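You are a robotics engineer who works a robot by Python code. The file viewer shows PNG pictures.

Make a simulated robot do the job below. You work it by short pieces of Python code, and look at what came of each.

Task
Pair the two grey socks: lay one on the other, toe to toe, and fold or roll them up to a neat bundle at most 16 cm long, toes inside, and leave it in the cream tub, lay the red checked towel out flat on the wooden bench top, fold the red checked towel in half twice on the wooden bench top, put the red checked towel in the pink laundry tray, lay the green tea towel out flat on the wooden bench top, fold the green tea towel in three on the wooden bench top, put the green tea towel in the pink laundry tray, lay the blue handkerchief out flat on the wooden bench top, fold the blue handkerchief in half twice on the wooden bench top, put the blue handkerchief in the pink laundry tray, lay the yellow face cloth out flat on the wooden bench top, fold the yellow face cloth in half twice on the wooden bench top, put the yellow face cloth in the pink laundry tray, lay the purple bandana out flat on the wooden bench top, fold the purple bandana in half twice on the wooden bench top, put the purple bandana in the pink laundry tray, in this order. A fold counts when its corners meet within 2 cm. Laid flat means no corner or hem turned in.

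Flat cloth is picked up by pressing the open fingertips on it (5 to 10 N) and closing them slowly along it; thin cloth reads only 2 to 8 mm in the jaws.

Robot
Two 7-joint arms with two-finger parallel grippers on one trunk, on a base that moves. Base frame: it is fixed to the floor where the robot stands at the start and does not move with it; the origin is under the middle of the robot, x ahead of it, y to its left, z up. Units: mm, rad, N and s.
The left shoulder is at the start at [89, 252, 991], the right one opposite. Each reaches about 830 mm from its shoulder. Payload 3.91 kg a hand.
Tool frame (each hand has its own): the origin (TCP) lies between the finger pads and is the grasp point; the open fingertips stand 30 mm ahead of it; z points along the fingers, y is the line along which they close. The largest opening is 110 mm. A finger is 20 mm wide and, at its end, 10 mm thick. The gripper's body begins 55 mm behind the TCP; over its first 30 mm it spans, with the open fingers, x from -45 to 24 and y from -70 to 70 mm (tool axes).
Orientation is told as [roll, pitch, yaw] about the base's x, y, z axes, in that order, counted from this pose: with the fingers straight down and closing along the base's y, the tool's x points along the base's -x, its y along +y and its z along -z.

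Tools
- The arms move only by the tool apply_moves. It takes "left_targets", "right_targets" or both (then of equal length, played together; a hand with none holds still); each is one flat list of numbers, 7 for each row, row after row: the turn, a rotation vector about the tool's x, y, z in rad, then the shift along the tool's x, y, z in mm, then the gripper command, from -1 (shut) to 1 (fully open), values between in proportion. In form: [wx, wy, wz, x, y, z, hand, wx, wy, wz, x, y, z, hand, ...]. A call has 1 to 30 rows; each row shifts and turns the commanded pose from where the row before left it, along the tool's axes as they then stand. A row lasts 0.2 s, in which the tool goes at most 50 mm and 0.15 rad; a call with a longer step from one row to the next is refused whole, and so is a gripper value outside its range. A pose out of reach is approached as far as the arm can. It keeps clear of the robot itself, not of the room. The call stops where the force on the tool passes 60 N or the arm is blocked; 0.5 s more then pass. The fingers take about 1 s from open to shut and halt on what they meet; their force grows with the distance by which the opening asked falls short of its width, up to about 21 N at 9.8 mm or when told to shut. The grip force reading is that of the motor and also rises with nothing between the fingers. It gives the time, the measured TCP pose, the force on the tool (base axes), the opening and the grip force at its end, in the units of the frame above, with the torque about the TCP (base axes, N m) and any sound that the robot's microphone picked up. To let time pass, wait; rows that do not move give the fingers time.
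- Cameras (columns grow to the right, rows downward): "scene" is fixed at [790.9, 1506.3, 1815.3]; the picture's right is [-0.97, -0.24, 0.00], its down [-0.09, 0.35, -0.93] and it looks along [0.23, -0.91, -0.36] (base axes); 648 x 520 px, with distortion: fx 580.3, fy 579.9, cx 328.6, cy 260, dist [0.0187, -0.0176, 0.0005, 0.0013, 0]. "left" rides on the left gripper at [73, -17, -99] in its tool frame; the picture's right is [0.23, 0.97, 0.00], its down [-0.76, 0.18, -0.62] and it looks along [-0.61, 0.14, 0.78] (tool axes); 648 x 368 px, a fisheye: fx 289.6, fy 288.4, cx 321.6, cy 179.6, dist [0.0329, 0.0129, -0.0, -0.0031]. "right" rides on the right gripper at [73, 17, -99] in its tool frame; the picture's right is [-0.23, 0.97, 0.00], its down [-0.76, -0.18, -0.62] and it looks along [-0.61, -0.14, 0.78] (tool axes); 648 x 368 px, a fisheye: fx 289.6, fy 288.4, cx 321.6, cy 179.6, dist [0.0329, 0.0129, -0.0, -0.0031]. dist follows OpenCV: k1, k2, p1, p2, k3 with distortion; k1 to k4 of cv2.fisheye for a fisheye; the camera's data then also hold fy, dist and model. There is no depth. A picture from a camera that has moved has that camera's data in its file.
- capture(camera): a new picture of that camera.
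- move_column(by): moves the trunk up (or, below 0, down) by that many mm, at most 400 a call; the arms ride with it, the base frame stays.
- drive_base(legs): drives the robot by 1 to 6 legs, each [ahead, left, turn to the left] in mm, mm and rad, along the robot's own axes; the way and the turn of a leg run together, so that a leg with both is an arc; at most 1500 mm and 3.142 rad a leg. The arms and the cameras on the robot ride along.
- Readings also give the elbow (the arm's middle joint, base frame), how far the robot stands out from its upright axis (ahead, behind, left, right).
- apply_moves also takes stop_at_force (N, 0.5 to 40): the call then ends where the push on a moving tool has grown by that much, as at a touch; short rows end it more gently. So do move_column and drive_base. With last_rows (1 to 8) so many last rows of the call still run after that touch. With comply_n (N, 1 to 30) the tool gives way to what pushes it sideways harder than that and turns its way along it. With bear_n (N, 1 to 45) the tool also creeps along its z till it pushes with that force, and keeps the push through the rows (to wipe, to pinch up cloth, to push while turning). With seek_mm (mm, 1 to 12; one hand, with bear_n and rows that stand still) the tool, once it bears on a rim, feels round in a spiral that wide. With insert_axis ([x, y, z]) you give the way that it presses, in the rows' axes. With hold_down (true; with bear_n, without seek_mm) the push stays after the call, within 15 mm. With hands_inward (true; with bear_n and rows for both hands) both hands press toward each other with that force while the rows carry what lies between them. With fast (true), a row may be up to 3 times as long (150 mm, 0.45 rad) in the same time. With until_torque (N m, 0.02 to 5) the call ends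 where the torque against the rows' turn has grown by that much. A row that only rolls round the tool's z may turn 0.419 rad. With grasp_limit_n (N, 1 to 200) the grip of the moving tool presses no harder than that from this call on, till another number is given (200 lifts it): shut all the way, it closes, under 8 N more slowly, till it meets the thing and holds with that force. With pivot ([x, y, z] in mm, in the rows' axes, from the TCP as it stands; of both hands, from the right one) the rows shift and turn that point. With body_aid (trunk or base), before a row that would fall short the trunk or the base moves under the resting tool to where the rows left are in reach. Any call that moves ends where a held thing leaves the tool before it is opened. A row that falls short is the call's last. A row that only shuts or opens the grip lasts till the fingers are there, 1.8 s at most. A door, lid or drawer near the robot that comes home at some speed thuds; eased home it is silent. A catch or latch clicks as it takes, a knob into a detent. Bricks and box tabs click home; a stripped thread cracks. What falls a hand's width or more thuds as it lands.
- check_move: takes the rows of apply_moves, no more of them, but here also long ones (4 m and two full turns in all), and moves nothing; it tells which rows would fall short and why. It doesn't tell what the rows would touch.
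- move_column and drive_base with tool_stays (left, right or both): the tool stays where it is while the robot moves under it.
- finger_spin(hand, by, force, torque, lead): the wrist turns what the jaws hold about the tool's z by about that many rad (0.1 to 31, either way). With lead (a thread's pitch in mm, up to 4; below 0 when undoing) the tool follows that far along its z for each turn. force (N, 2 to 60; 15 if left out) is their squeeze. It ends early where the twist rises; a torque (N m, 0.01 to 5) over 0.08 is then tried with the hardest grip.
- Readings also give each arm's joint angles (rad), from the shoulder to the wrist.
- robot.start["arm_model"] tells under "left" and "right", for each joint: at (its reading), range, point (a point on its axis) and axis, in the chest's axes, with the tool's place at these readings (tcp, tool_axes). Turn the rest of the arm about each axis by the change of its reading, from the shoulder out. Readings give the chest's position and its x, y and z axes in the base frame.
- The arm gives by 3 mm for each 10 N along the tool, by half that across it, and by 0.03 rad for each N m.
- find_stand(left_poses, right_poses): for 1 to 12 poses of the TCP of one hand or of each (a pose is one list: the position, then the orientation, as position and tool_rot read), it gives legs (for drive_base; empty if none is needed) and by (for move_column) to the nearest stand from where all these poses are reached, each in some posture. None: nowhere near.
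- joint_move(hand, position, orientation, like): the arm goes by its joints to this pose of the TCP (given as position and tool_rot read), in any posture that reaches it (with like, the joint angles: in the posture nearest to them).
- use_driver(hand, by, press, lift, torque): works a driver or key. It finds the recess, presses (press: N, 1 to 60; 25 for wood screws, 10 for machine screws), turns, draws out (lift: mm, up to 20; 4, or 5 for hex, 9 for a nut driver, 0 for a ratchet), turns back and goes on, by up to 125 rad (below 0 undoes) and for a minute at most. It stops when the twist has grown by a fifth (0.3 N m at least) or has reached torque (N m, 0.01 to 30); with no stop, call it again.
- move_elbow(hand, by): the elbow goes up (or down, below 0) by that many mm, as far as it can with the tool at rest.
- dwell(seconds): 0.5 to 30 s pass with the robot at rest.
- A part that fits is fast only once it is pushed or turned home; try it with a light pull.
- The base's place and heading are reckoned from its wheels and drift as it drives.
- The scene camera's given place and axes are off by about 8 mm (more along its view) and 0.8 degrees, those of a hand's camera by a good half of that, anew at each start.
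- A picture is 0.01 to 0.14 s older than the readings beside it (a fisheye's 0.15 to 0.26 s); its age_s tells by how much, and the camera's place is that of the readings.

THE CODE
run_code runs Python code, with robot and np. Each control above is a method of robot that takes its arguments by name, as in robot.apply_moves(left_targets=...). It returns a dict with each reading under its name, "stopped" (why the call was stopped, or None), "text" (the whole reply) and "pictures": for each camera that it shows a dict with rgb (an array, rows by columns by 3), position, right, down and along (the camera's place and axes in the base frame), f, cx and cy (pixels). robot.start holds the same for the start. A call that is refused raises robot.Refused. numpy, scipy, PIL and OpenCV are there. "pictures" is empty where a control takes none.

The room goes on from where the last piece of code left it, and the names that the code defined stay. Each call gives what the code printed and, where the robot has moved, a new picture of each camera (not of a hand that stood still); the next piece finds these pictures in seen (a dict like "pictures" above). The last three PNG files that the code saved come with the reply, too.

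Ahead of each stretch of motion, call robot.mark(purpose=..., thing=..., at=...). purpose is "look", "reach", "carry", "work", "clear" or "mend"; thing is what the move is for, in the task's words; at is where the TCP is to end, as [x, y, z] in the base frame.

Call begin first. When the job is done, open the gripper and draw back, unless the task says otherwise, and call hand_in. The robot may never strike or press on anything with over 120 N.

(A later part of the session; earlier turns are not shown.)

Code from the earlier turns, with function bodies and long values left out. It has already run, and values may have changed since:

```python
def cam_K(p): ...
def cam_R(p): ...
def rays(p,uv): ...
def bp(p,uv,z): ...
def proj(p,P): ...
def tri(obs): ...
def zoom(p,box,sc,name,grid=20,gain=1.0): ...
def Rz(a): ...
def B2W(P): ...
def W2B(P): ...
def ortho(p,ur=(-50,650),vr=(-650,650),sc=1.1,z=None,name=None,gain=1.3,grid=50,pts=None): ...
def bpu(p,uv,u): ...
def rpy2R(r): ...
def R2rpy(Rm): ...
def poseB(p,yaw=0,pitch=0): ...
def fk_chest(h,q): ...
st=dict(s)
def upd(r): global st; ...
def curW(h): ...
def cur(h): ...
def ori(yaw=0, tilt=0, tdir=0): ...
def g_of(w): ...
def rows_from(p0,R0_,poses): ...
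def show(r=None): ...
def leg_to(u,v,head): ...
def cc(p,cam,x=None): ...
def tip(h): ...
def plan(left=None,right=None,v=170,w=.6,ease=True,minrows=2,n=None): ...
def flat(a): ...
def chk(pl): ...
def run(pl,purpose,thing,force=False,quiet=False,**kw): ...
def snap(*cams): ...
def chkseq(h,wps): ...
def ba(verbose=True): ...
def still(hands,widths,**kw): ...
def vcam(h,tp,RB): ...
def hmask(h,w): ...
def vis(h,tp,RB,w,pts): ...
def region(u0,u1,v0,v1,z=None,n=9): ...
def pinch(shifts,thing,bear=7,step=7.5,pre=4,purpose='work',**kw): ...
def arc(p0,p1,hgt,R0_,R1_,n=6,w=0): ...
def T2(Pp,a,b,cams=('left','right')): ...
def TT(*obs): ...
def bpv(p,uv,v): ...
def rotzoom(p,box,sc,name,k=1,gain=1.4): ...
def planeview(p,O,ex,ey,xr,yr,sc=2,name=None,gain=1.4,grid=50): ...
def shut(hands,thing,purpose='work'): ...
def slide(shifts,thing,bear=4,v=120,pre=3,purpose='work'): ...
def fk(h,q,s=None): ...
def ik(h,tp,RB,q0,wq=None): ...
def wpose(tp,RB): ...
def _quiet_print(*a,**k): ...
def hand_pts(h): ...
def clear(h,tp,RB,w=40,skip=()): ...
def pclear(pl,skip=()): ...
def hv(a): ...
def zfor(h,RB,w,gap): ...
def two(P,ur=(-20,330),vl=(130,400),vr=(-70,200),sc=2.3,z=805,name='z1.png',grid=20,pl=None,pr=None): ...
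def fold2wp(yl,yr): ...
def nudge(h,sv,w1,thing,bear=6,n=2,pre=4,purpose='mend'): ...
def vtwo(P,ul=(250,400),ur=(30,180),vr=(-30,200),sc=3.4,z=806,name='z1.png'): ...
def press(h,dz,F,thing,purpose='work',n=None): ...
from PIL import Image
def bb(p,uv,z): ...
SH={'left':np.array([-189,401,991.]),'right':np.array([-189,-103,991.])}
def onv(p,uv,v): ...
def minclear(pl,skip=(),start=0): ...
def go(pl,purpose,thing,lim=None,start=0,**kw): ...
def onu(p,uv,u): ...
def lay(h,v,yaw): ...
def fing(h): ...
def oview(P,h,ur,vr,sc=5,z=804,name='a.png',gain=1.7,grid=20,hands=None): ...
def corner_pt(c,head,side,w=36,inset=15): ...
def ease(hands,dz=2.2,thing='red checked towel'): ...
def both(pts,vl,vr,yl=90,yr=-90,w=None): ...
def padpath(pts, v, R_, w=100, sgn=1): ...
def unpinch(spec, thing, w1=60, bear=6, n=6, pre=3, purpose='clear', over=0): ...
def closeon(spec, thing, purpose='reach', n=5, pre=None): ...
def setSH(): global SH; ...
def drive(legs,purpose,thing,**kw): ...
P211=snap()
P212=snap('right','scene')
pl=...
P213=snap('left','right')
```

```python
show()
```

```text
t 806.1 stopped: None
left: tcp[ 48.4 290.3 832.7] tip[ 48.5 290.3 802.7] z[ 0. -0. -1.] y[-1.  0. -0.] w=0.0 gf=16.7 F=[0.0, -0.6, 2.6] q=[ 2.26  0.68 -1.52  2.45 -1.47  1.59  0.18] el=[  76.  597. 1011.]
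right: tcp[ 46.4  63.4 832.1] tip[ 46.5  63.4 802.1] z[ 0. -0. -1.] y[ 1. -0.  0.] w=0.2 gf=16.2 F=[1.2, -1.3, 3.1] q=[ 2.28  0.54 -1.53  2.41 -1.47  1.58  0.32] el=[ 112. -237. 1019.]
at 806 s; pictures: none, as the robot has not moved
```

```python
P214=snap()
Image.fromarray(P214['scene']['rgb']).resize((1296,1040),Image.BICUBIC).save('s.png')
Image.fromarray(P214['left']['rgb']).resize((1296,736),Image.BICUBIC).save('l.png')
Image.fromarray(P214['right']['rgb']).resize((1296,736),Image.BICUBIC).save('r.png')
```

```text
at 806 s; pictures: s.png, l.png, r.png
```

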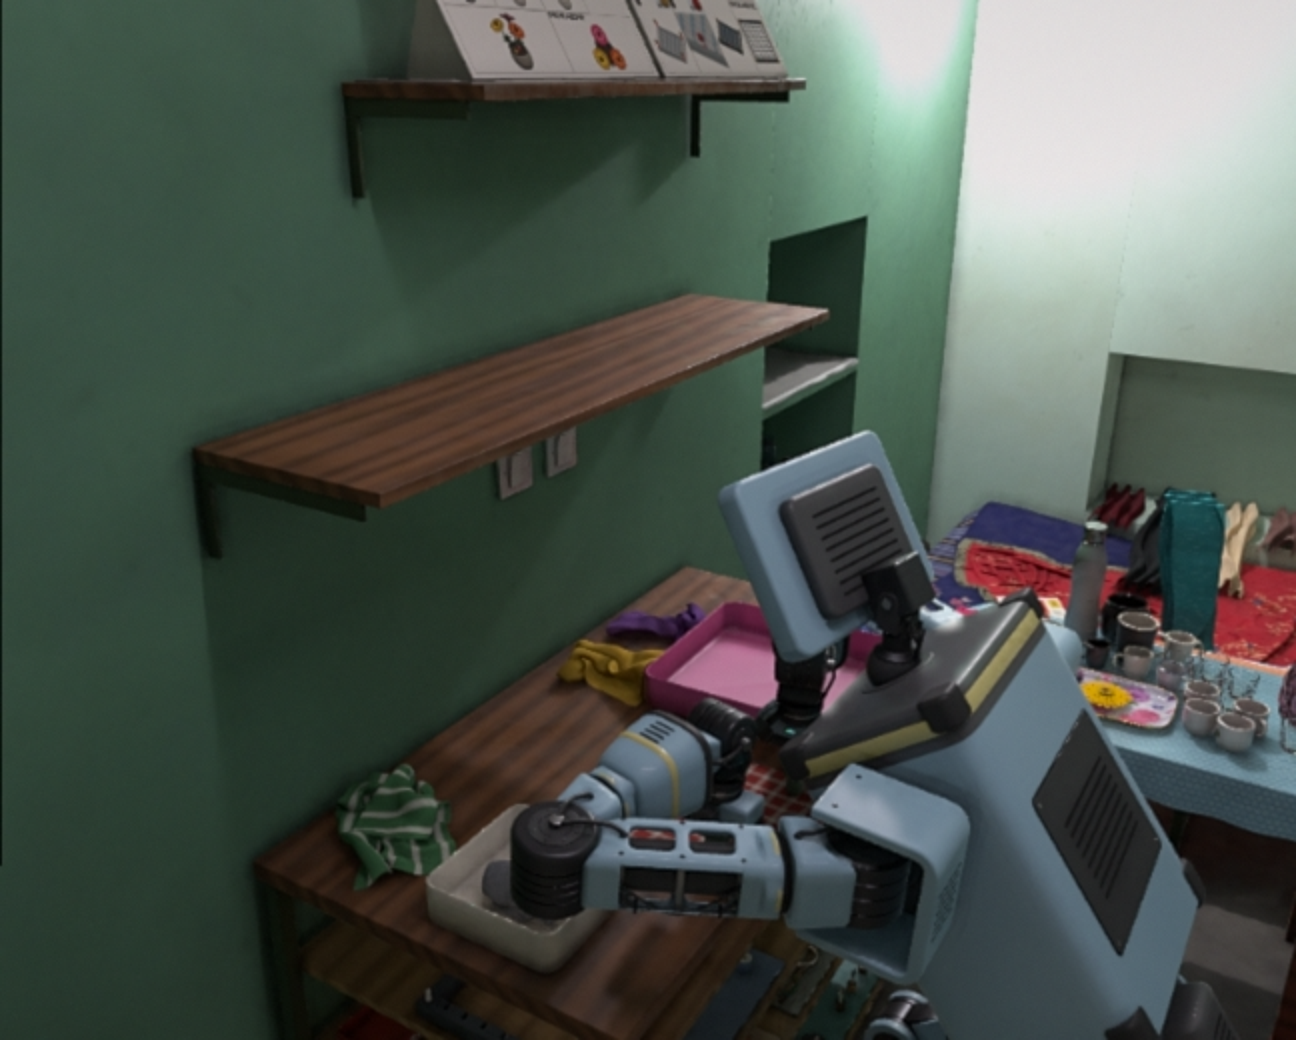

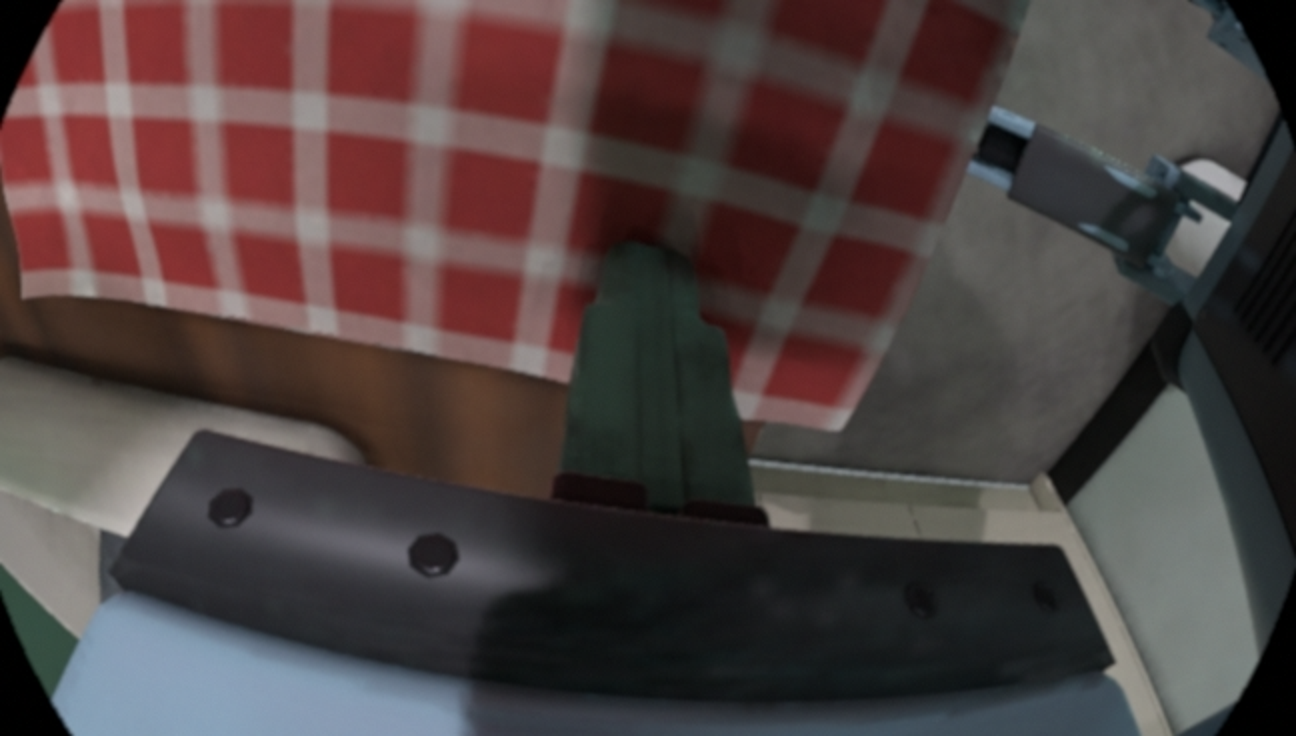

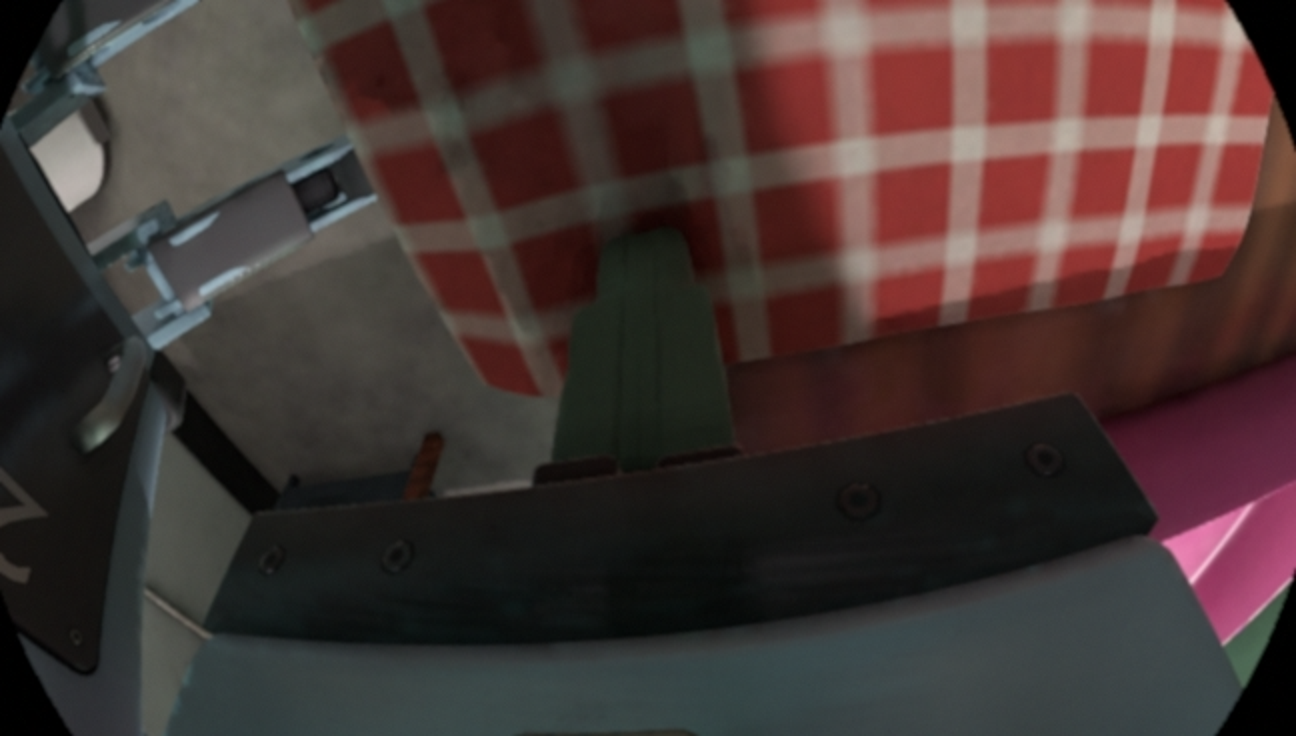

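```python
oview(P214,'left',(-80,300),(150,400),sc=2.6,z=803,name='a.png')
oview(P214,'right',(-80,300),(-50,200),sc=2.6,z=803,name='b.png')
print(SH, st['robot x, y, heading'])
```

```text
{'left': array([-193.37843404,  404.05929981,  990.4       ]), 'right': array([-193.37843404,  -99.94070019,  990.4       ])} [670.1, 217.2, -0.278]
at 806 s; pictures: a.png, b.png
```

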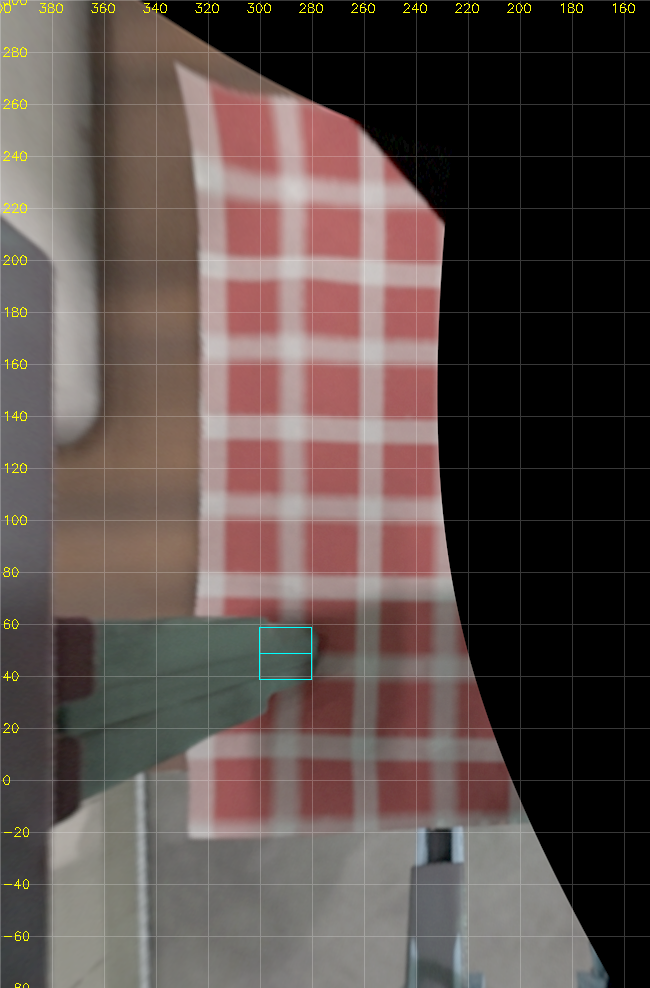

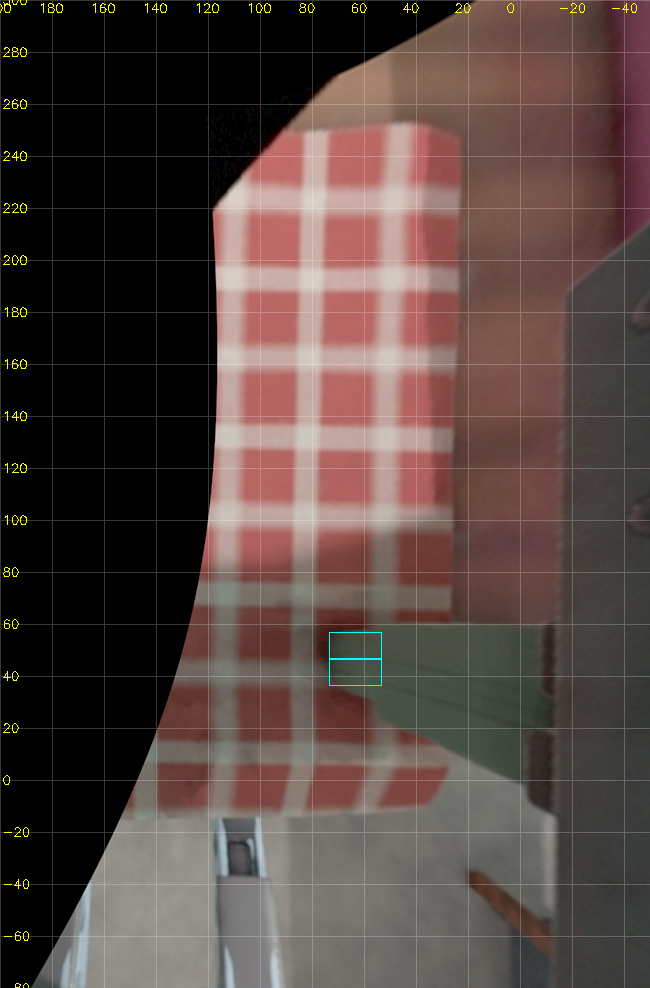

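```python
RT='red checked towel'
pl=plan(left=[((48,292,830),None,None),((95,303,868),ori(90,18,0),40)],right=[((46,62,830),None,None),((95,48,868),ori(-90,18,0),40)])
go(pl,'clear',RT,quiet=True)
drive([[-260,0,0]],'reach',RT)
pl=plan(**both([(-42,812,70)],305,47,w=42))
print(chk(pl),minclear(pl))
```

```text
{'l.reach': 269, 'l.ftip': 12.8, 'l.tub': 35, 'r.reach': 292, 'r.ftip': 12.5}
base offset [-265.4   -2.3] heading 0.023 dz -1
t 809.9 stopped: None
left: tcp[-180.1  301.1  896.8] tip[-170.9  301.4  868.2] z[ 0.31  0.01 -0.95] y[-0.95 -0.01 -0.31] w=40.3 gf=0.0 F=[-1.3, 0.0, 0.0] q=[ 2.44  0.72 -1.43  2.49 -1.53  1.67  0.18] el=[-208.  606. 1057.]
right: tcp[-176.6   47.6  897.1] tip[-167.6   47.7  868.5] z[ 0.3   0.   -0.95] y[0.95 0.01 0.3 ] w=40.0 gf=0.0 F=[-0.3, 0.0, 0.2] q=[ 2.46  0.59 -1.45  2.44 -1.52  1.66  0.3 ] el=[-163. -252. 1064.]
left hand would fall short: row 2, 3, 4, 5, 6, 7, 8, 9, 10 (row 2: joint 4 at its end (1 is at the shoulder); short by 4.0 mm and 0.035 rad; another posture of the arm reaches the last pose; with body_aid the robot looks for a place from which the rows are in reach)
right hand would fall short: row 4, 5, 6, 7, 8, 9 (row 4: joint 4 at its end (1 is at the shoulder); short by 15.0 mm and 0.122 rad; another posture of the arm reaches the last pose; with body_aid the robot looks for a place from which the rows are in reach) {('left', 'reach'): 250, ('left', 'ftip'): -18.1, ('right', 'reach'): 280, ('right', 'ftip'): -18.1}
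at 810 s; pictures: scene, right, left
```

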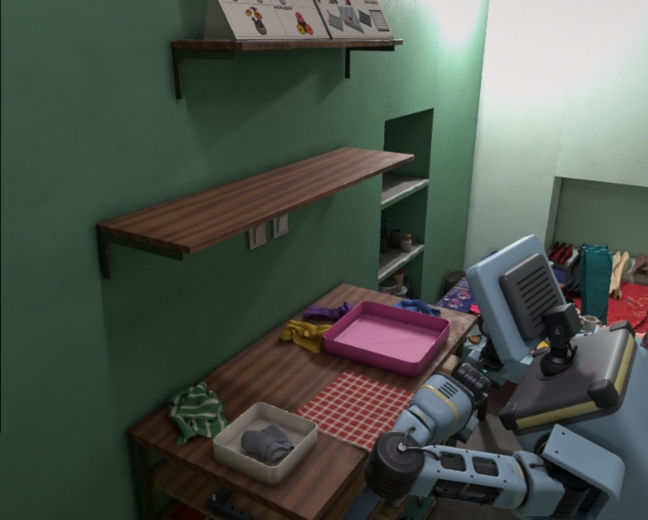

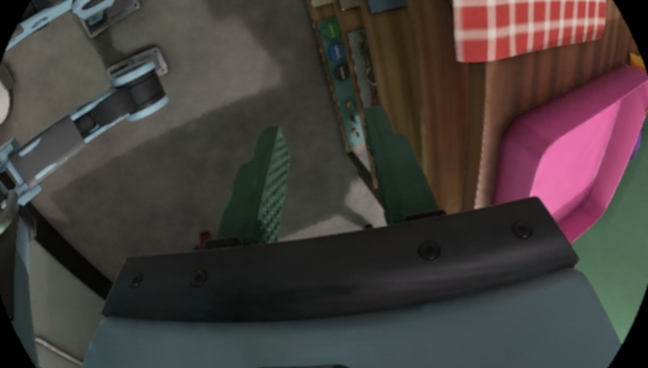

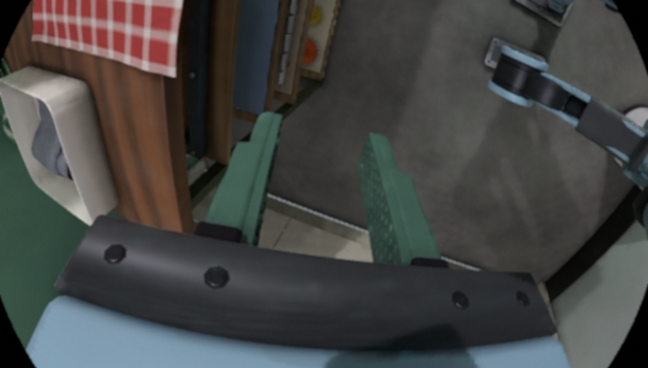

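```python
P215=snap()
zoom(P215['left'],(100,0,240,120),7,'a.png',gain=1.5)
zoom(P215['right'],(420,0,560,120),7,'b.png',gain=1.5)
for pts in ([(-95,835,32),(-35,812,58),(-2,798,65)],[(-95,835,32),(-35,812,55),(-2,798,60)],[(-95,830,35),(-30,808,65),(-2,798,70)]):
    pl=plan(**both(pts,305,47,w=42))
    print(pts,chk(pl),minclear(pl))
```

```text
[(-95, 835, 32), (-35, 812, 58), (-2, 798, 65)] every row is in reach {('left', 'reach'): 287, ('left', 'ftip'): -31.1, ('right', 'reach'): 311, ('right', 'ftip'): -31.1}
[(-95, 835, 32), (-35, 812, 55), (-2, 798, 60)] every row is in reach {('left', 'reach'): 289, ('left', 'ftip'): -29.8, ('right', 'reach'): 313, ('right', 'ftip'): -29.8}
[(-95, 830, 35), (-30, 808, 65), (-2, 798, 70)] left hand would fall short: row 6 (row 6: joint 4 at its end (1 is at the shoulder); short by 9.0 mm and 0.105 rad; another posture of the arm reaches the last pose; with body_aid the robot looks for a place from which the rows are in reach) {('left', 'reach'): 287, ('left', 'ftip'): -32.1, ('right', 'reach'): 311, ('right', 'ftip'): -32.1}
at 810 s; pictures: scene, a.png, b.png
```

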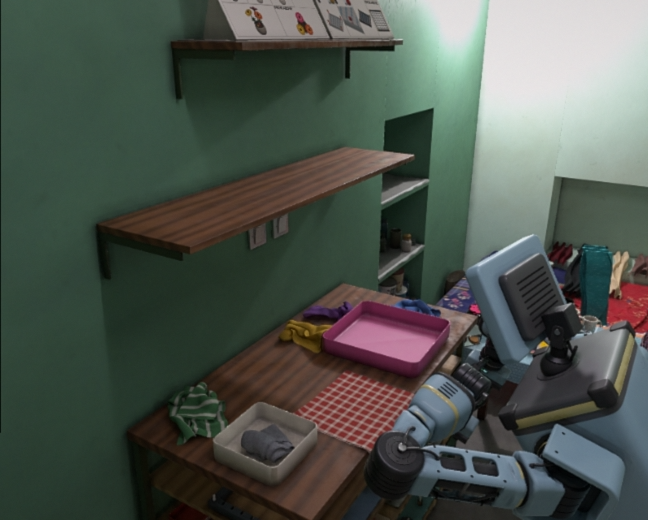

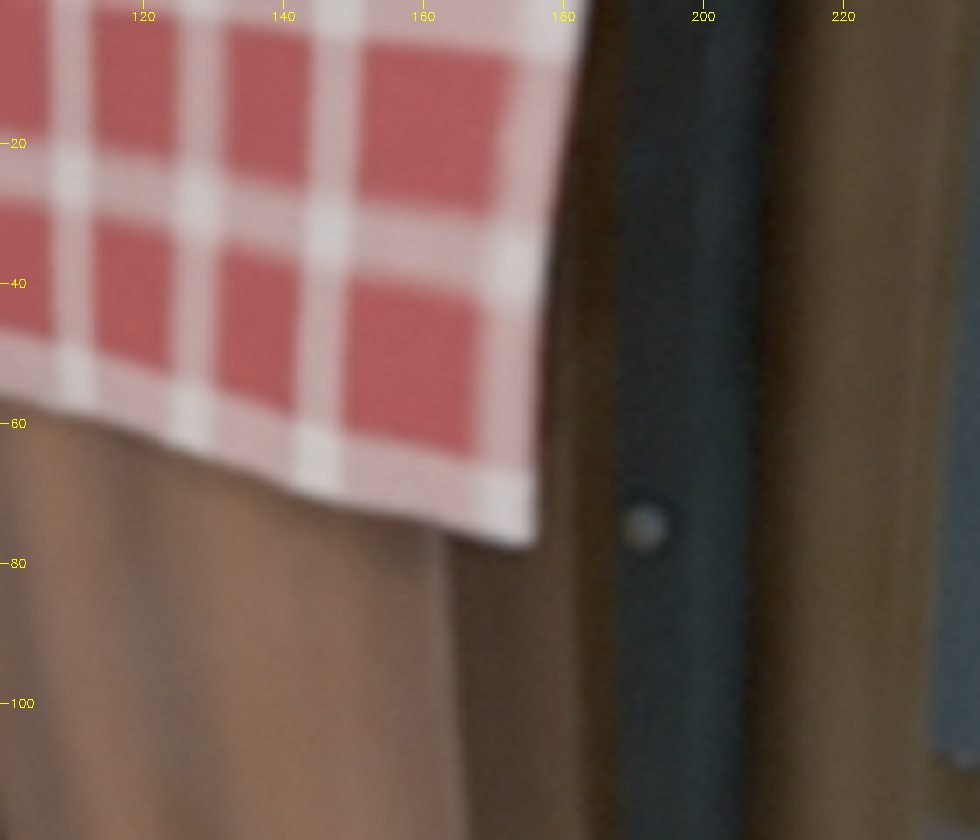

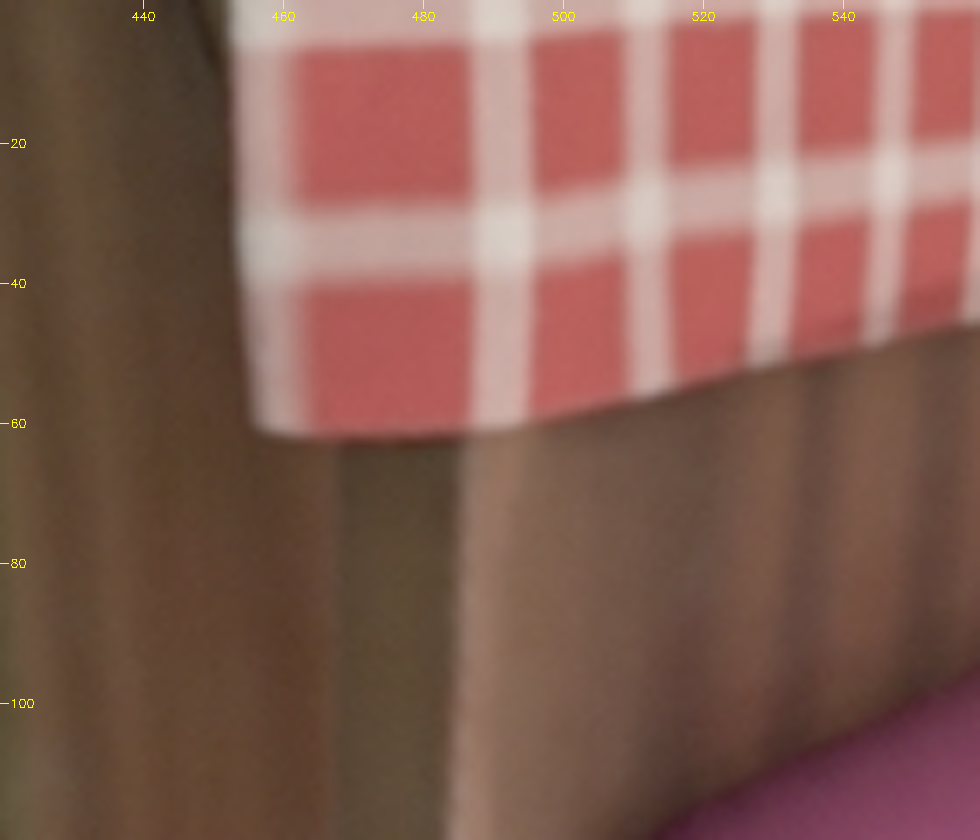

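```python
cl=cc(P215['left'],'left');cr=cc(P215['right'],'right')
print('L end',onv(cl,(175.5,77),325),'edge',bb(cl,(162.5,78),801),bb(cl,(166,118),801))
print('R end',onv(cr,(456.5,61),25),'edge',bb(cr,(486,63),801),bb(cr,(484,110),801))
print(TT((P214['left'],'left',(420.5,215)),(P215['left'],'left',(175.5,77))),TT((P214['right'],'right',(242.5,191)),(P215['right'],'right',(456.5,61))))
pl=plan(**both([(-95,835,32),(-35,811,58)],305,47,w=44))
go(pl,'reach',RT,lim=dict(ftip=-40))
```

```text
L end [-23. 325. 807.] edge [ -0. 333. 801.] [ -2. 375. 801.]
R end [ -2.  25. 772.] edge [ 10.  28. 801.] [ 11. -22. 801.]
(array([-21., 326., 805.]), [0.3, 0.3]) (array([-16.,  30., 791.]), [2.4, 2.4])
{'l.reach': 261, 'l.ftip': -17.1, 'r.reach': 288, 'r.ftip': -17.1}
rows 8
t 812.4 stopped: None
left: tcp[-60.6 305.7 825.7] tip[-35.2 305.8 809.7] z[ 0.85  0.   -0.53] y[-0.53 -0.   -0.85] w=44.3 gf=0.1 F=[0.0, 0.2, 0.6] q=[ 2.2   0.72 -1.82  2.47 -2.76  1.63  0.22] el=[-201.  609.  979.]
right: tcp[-62.3  46.6 824.1] tip[-36.8  46.5 808.3] z[ 0.85 -0.   -0.53] y[ 0.53 -0.    0.85] w=43.7 gf=0.0 F=[0.1, -0.3, 0.5] q=[ 2.29  0.55 -1.91  2.44 -2.69  1.73  0.4 ] el=[-148. -242. 1002.]
at 812 s; pictures: scene, right, left
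```

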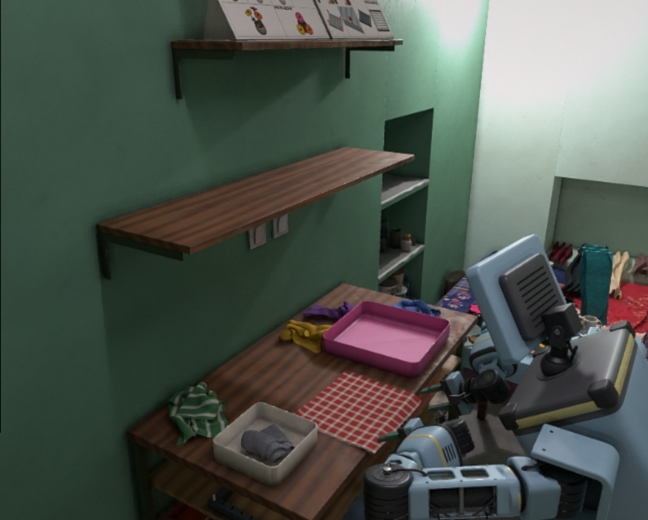

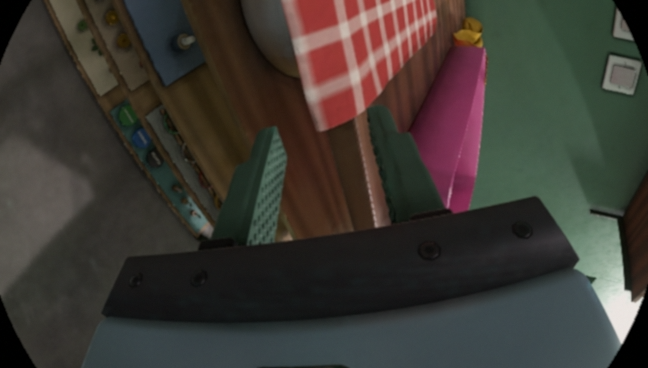

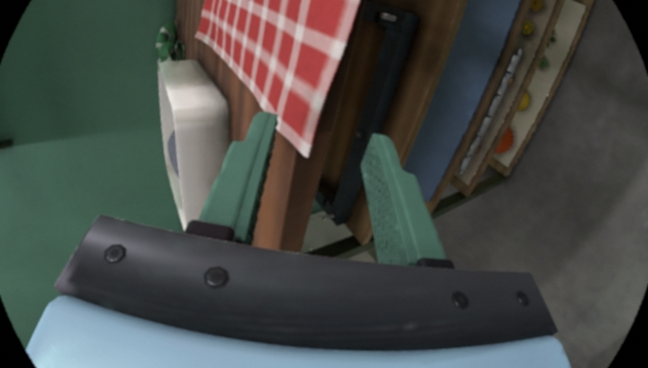

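```python
P216=snap('left','right')
zoom(P216['left'],(230,80,400,220),6,'a.png',gain=1.5)
zoom(P216['right'],(250,60,420,200),6,'b.png',gain=1.5)
print(TT((P214['left'],'left',(420.5,215)),(P215['left'],'left',(175.5,77)),(P216['left'],'left',(307,156))),TT((P214['right'],'right',(242.5,191)),(P215['right'],'right',(456.5,61)),(P216['right'],'right',(319,131))))
cl=cc(P216['left'],'left');cr=cc(P216['right'],'right')
print(bb(cl,(297,160),801),bb(cl,(282,240),801),bb(cr,(356,125),801),bb(cr,(374,220),801))
```

```text
(array([-20., 325., 806.]), [0.2, 1.3, 1.3]) (array([-16.,  31., 791.]), [3.2, 1.7, 1.8])
[ -4. 339. 801.] [ -6. 420. 801.] [ 11.  23. 801.] [ 13. -76. 801.]
at 812 s; pictures: a.png, b.png
```

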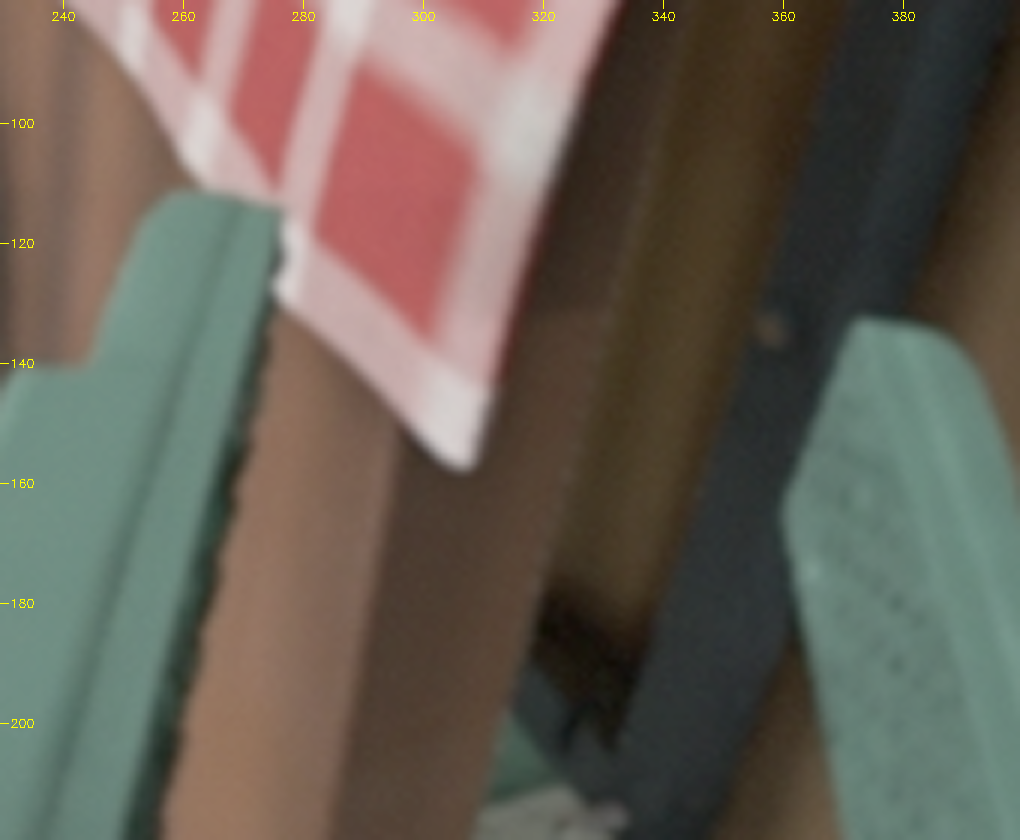

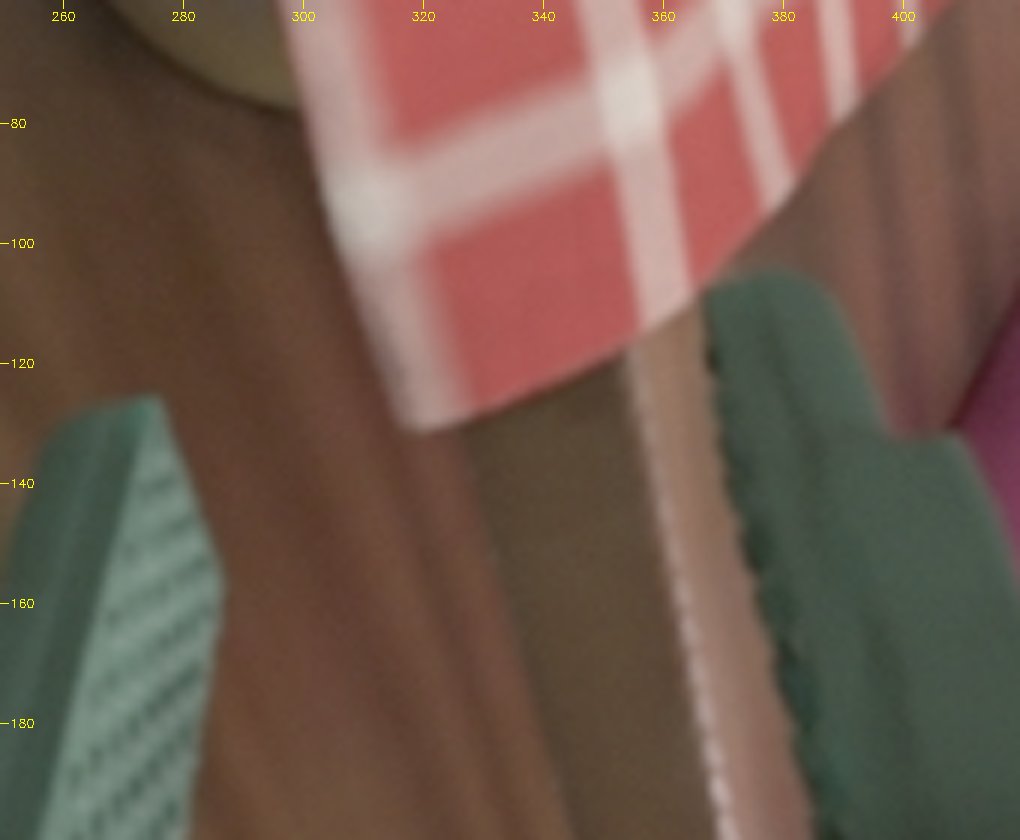

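```python
pl=plan(left=[((-18,306,805),ori(90,61,0),44),((-3,306,802),ori(90,64,0),42)],right=[((-16,47,800),ori(-90,62,0),44),((4,47,799),ori(-90,64,0),42)],v=90)
go(pl,'reach',RT,lim=dict(ftip=-40),quiet=True)
closeon({'left':(0,0,1),'right':(0,0,2)},RT,n=4)
```

```text
{'l.reach': 285, 'l.ftip': -26.9, 'r.reach': 316, 'r.ftip': -29.9}
t 816.3 stopped: None
left: tcp[-30.3 305.2 816. ] tip[ -3.3 305.2 802.9] z[ 0.9   0.   -0.44] y[-0.44 -0.   -0.9 ] w=2.9 gf=20.6 F=[-0.9, -0.2, 0.6] q=[ 2.48  0.58 -2.22  2.38 -2.86  1.5   0.53] el=[-185.  572. 1050.]
right: tcp[-22.   46.6 815.3] tip[  4.9  46.7 802.1] z[ 0.9   0.   -0.44] y[ 0.44 -0.    0.9 ] w=8.2 gf=20.0 F=[1.0, 0.8, 0.8] q=[ 2.27  0.55 -1.98  2.32 -2.85  1.64  0.39] el=[-149. -240.  998.]
at 816 s; pictures: scene, right, left
```

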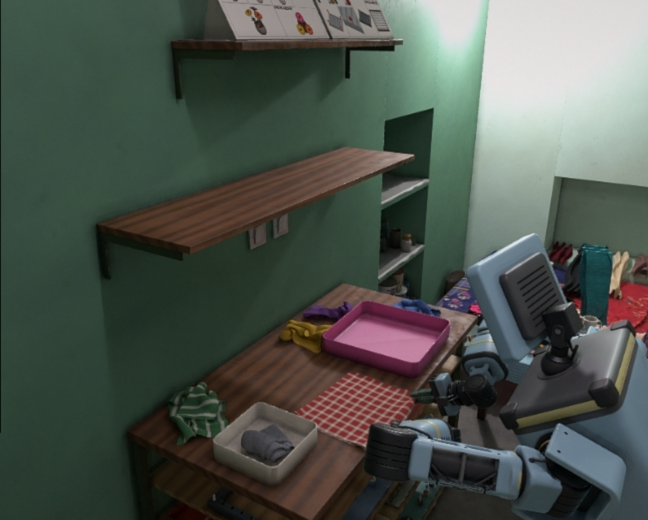

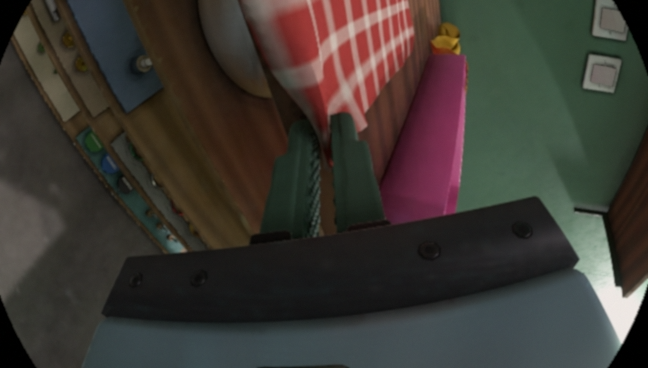

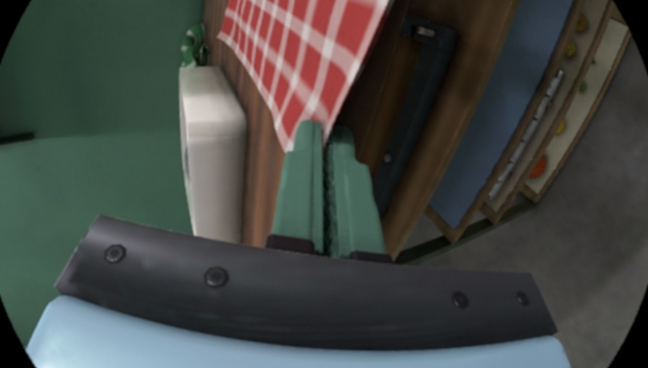

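```python
P217=snap('left','right')
zoom(P217['right'],(250,40,420,200),6,'b.png',gain=1.5)
zoom(P217['left'],(240,60,410,200),6,'a.png',gain=1.5)
for pts in ([(-12,830,55),(-45,890,40),(-50,930,35)],[(-12,830,52),(-55,880,35),(-70,900,25)]):
    pl=plan(**both(pts,305.5,46))
    print(pts,chk(pl),minclear(pl))
```

```text
[(-12, 830, 55), (-45, 890, 40), (-50, 930, 35)] every row is in reach {('left', 'reach'): 317, ('left', 'ftip'): -2.5, ('right', 'reach'): 338, ('right', 'ftip'): -3.1}
[(-12, 830, 52), (-55, 880, 35), (-70, 900, 25)] every row is in reach {('left', 'reach'): 325, ('left', 'ftip'): -3.6, ('right', 'reach'): 346, ('right', 'ftip'): -4.2}
at 816 s; pictures: scene, b.png, a.png
```

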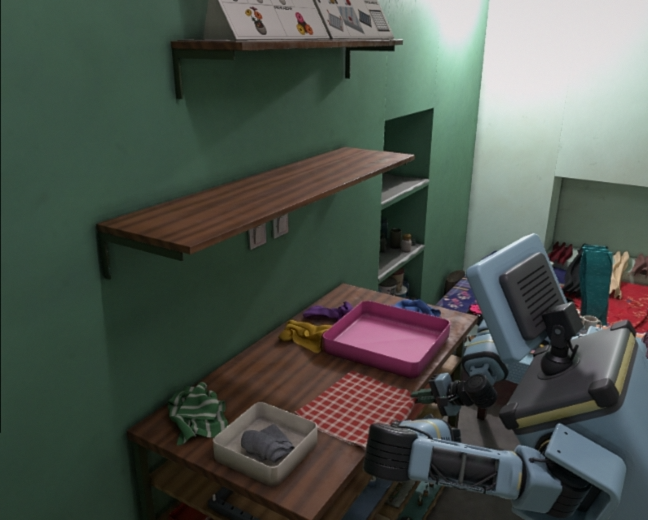

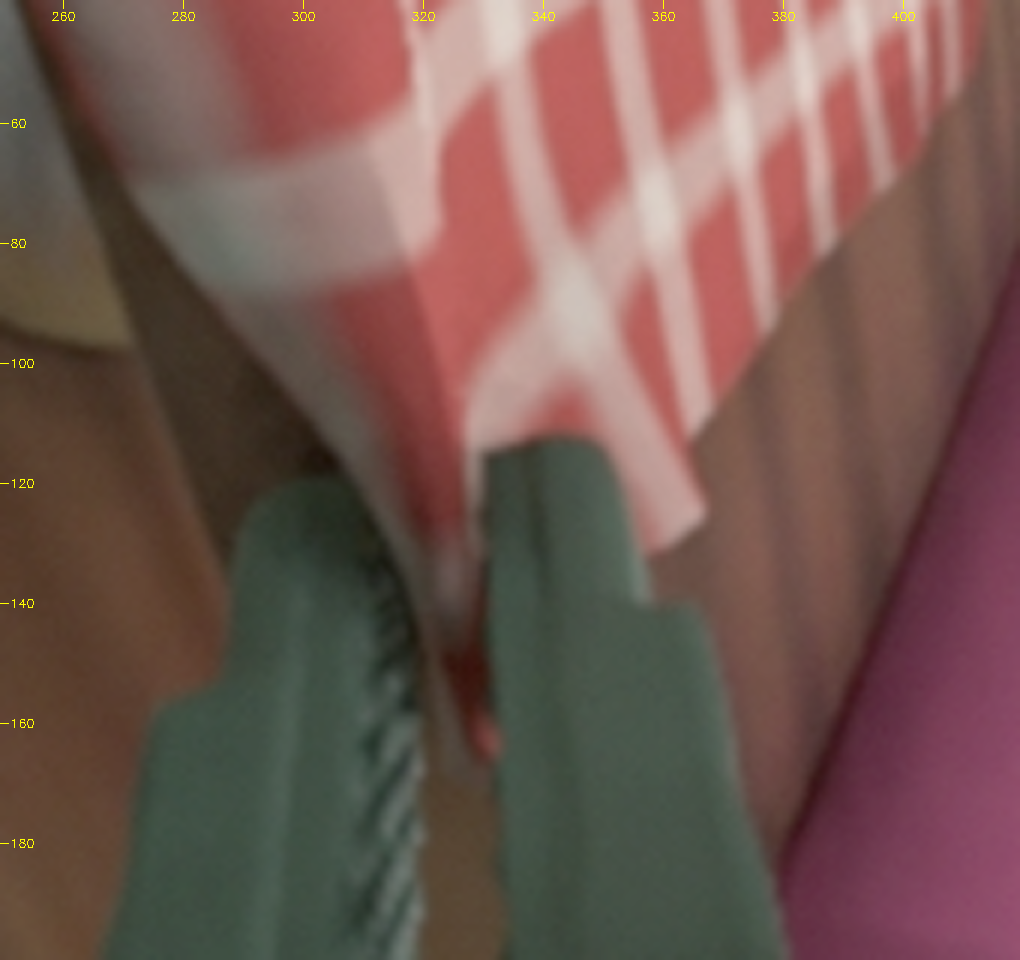

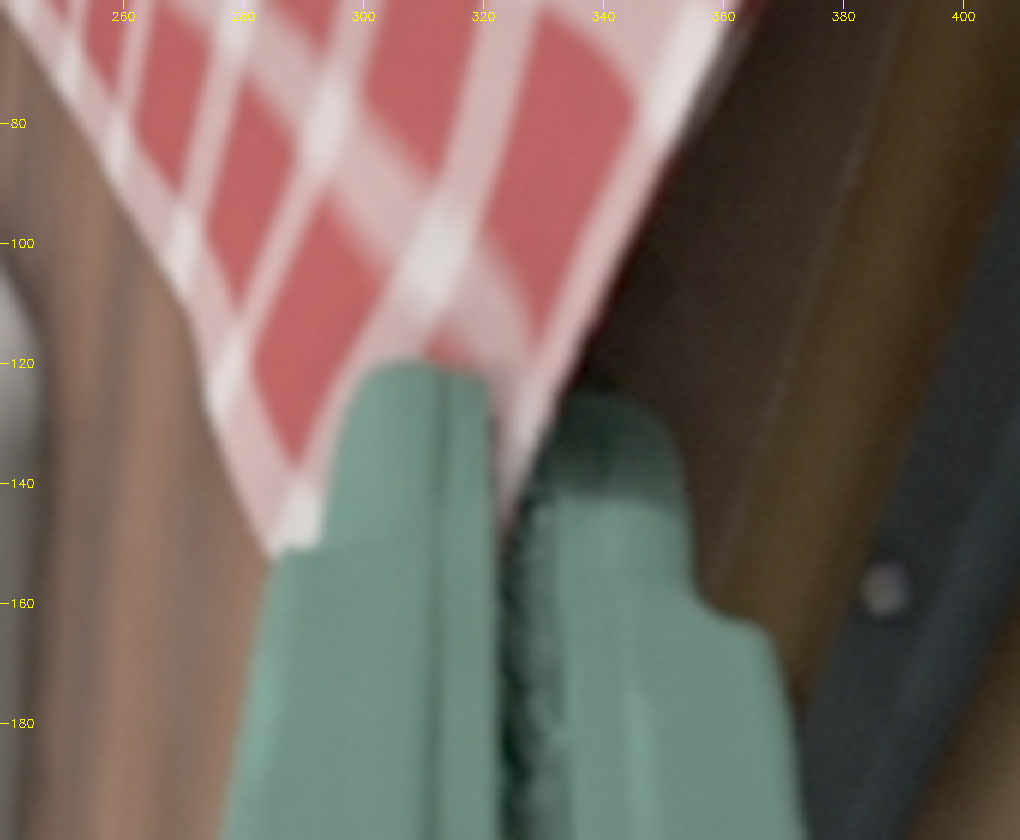

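```python
pl=plan(**both([(-12,830,55),(-62,915,32),(-85,1000,15)],305.5,46),v=170)
go(pl,'mend',RT,lim=dict(ftip=-40))
P218=snap()
zoom(P218['scene'],(300,300,500,480),6,'s.png',gain=1.5)
```

```text
{'l.reach': 394, 'l.ftip': -1.7, 'r.reach': 412, 'r.ftip': -2.3}
rows 9
t 819.3 stopped: None
left: tcp[ -90.7  306.8 1029.4] tip[ -82.9  306.6 1000.4] z[ 0.26 -0.   -0.97] y[-0.97  0.   -0.26] w=2.8 gf=21.3 F=[0.9, -0.5, -0.7] q=[ 2.72  0.67 -1.45  1.96 -1.28  1.74 -0.26] el=[-225.  592. 1129.]
right: tcp[ -91.7   45.7 1026.8] tip[-84.1  45.8 997.8] z[ 0.26  0.   -0.97] y[0.97 0.   0.26] w=8.7 gf=20.7 F=[-0.2, -0.1, 0.6] q=[ 2.66  0.57 -1.38  1.95 -1.3   1.78 -0.12] el=[-182. -248. 1124.]
at 820 s; pictures: scene, right, left, s.png
```

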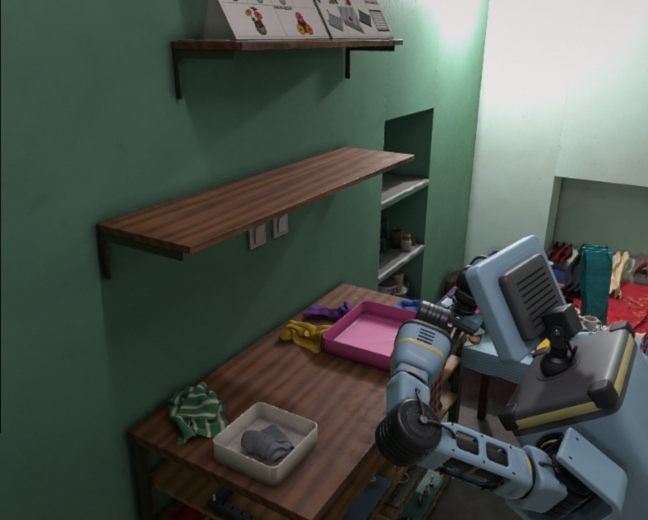

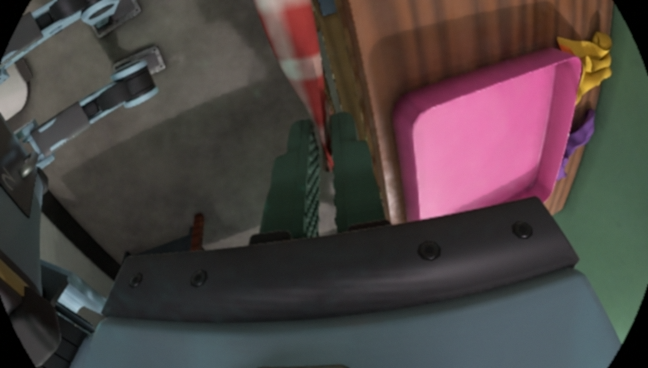

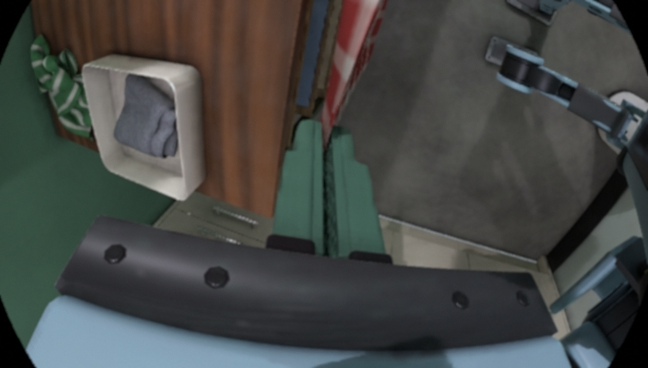

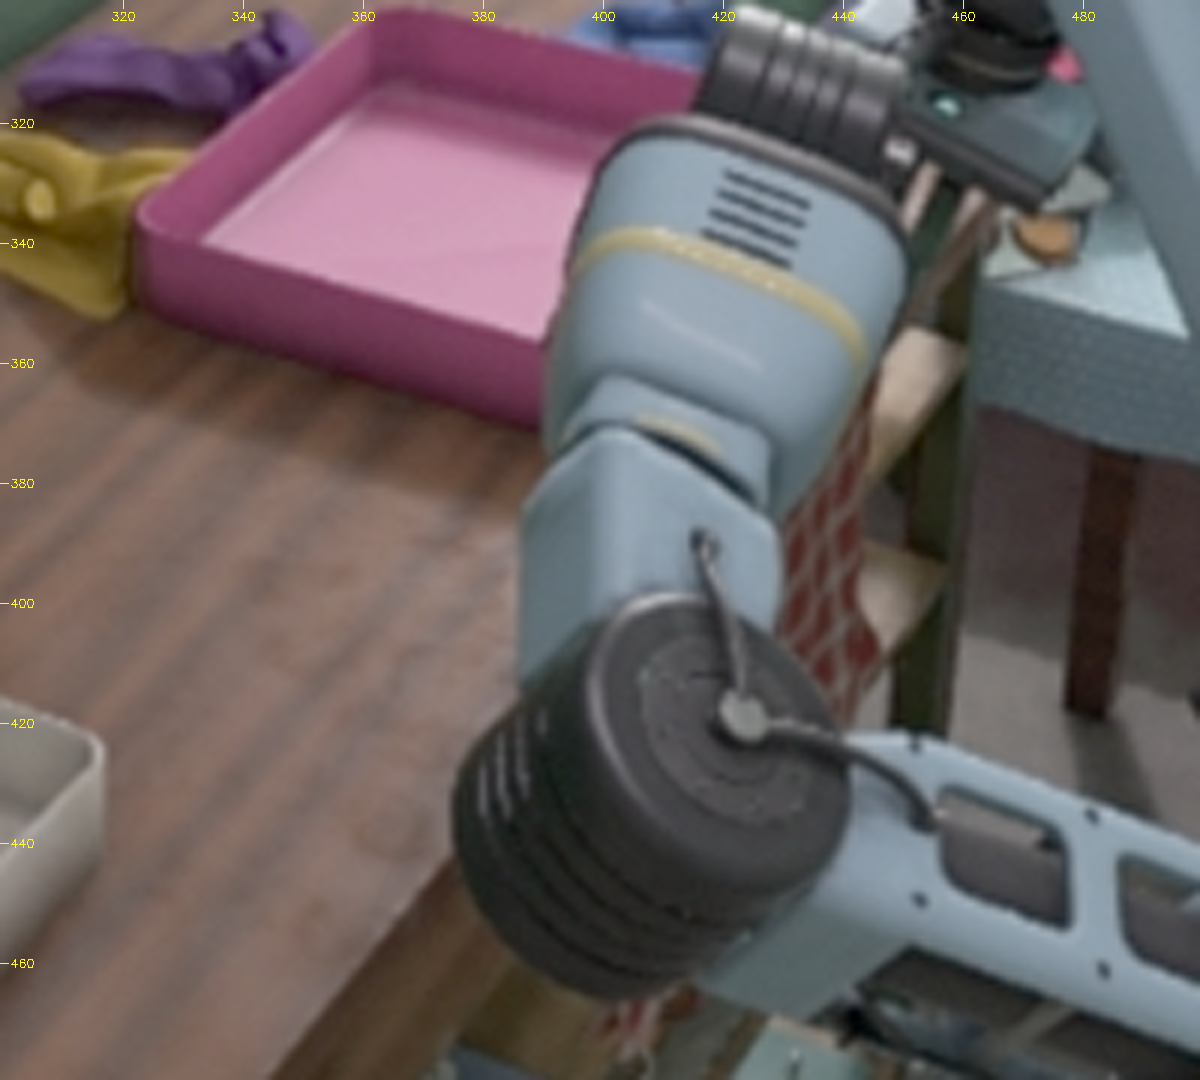

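```python
show()
assert abs(tip('left')[0]+83)<5 and abs(tip('left')[2]-1000)<5
pl=plan(**both([(-20,925,8),(65,850,0)],305.5,46),v=150)
go(pl,'mend',RT)
P219=snap()
zoom(P219['scene'],(300,300,500,480),6,'s.png',gain=1.5)
```

```text
t 819.3 stopped: None
left: tcp[ -90.7  306.8 1029.4] tip[ -82.9  306.6 1000.4] z[ 0.26 -0.   -0.97] y[-0.97  0.   -0.26] w=2.8 gf=21.3 F=[0.9, -0.5, -0.7] q=[ 2.72  0.67 -1.45  1.96 -1.28  1.74 -0.26] el=[-225.  592. 1129.]
right: tcp[ -91.7   45.7 1026.8] tip[-84.1  45.8 997.8] z[ 0.26  0.   -0.97] y[0.97 0.   0.26] w=8.7 gf=20.7 F=[-0.2, -0.1, 0.6] q=[ 2.66  0.57 -1.38  1.95 -1.3   1.78 -0.12] el=[-182. -248. 1124.]
{'l.reach': 533, 'l.ftip': 49.0, 'r.reach': 546, 'r.ftip': 49.0}
rows 9
t 825.1 stopped: None
left: tcp[ 64.  306.1 880.1] tip[ 64.  306.3 850.1] z[ 0.    0.01 -1.  ] y[-1. -0. -0.] w=2.8 gf=20.7 F=[-1.0, 0.0, 0.3] q=[ 2.39  0.42 -1.63  1.32 -1.42  1.64 -0.7 ] el=[-156.  518. 1050.]
right: tcp[ 65.1  45.3 883.5] tip[ 65.2  45.2 853.5] z[ 0.01 -0.   -1.  ] y[ 1.   -0.    0.01] w=8.7 gf=20.9 F=[-0.5, -0.1, 0.5] q=[ 2.35  0.38 -1.56  1.32 -1.46  1.67 -0.6 ] el=[-132. -193. 1040.]
at 826 s; pictures: scene, right, left, s.png
```

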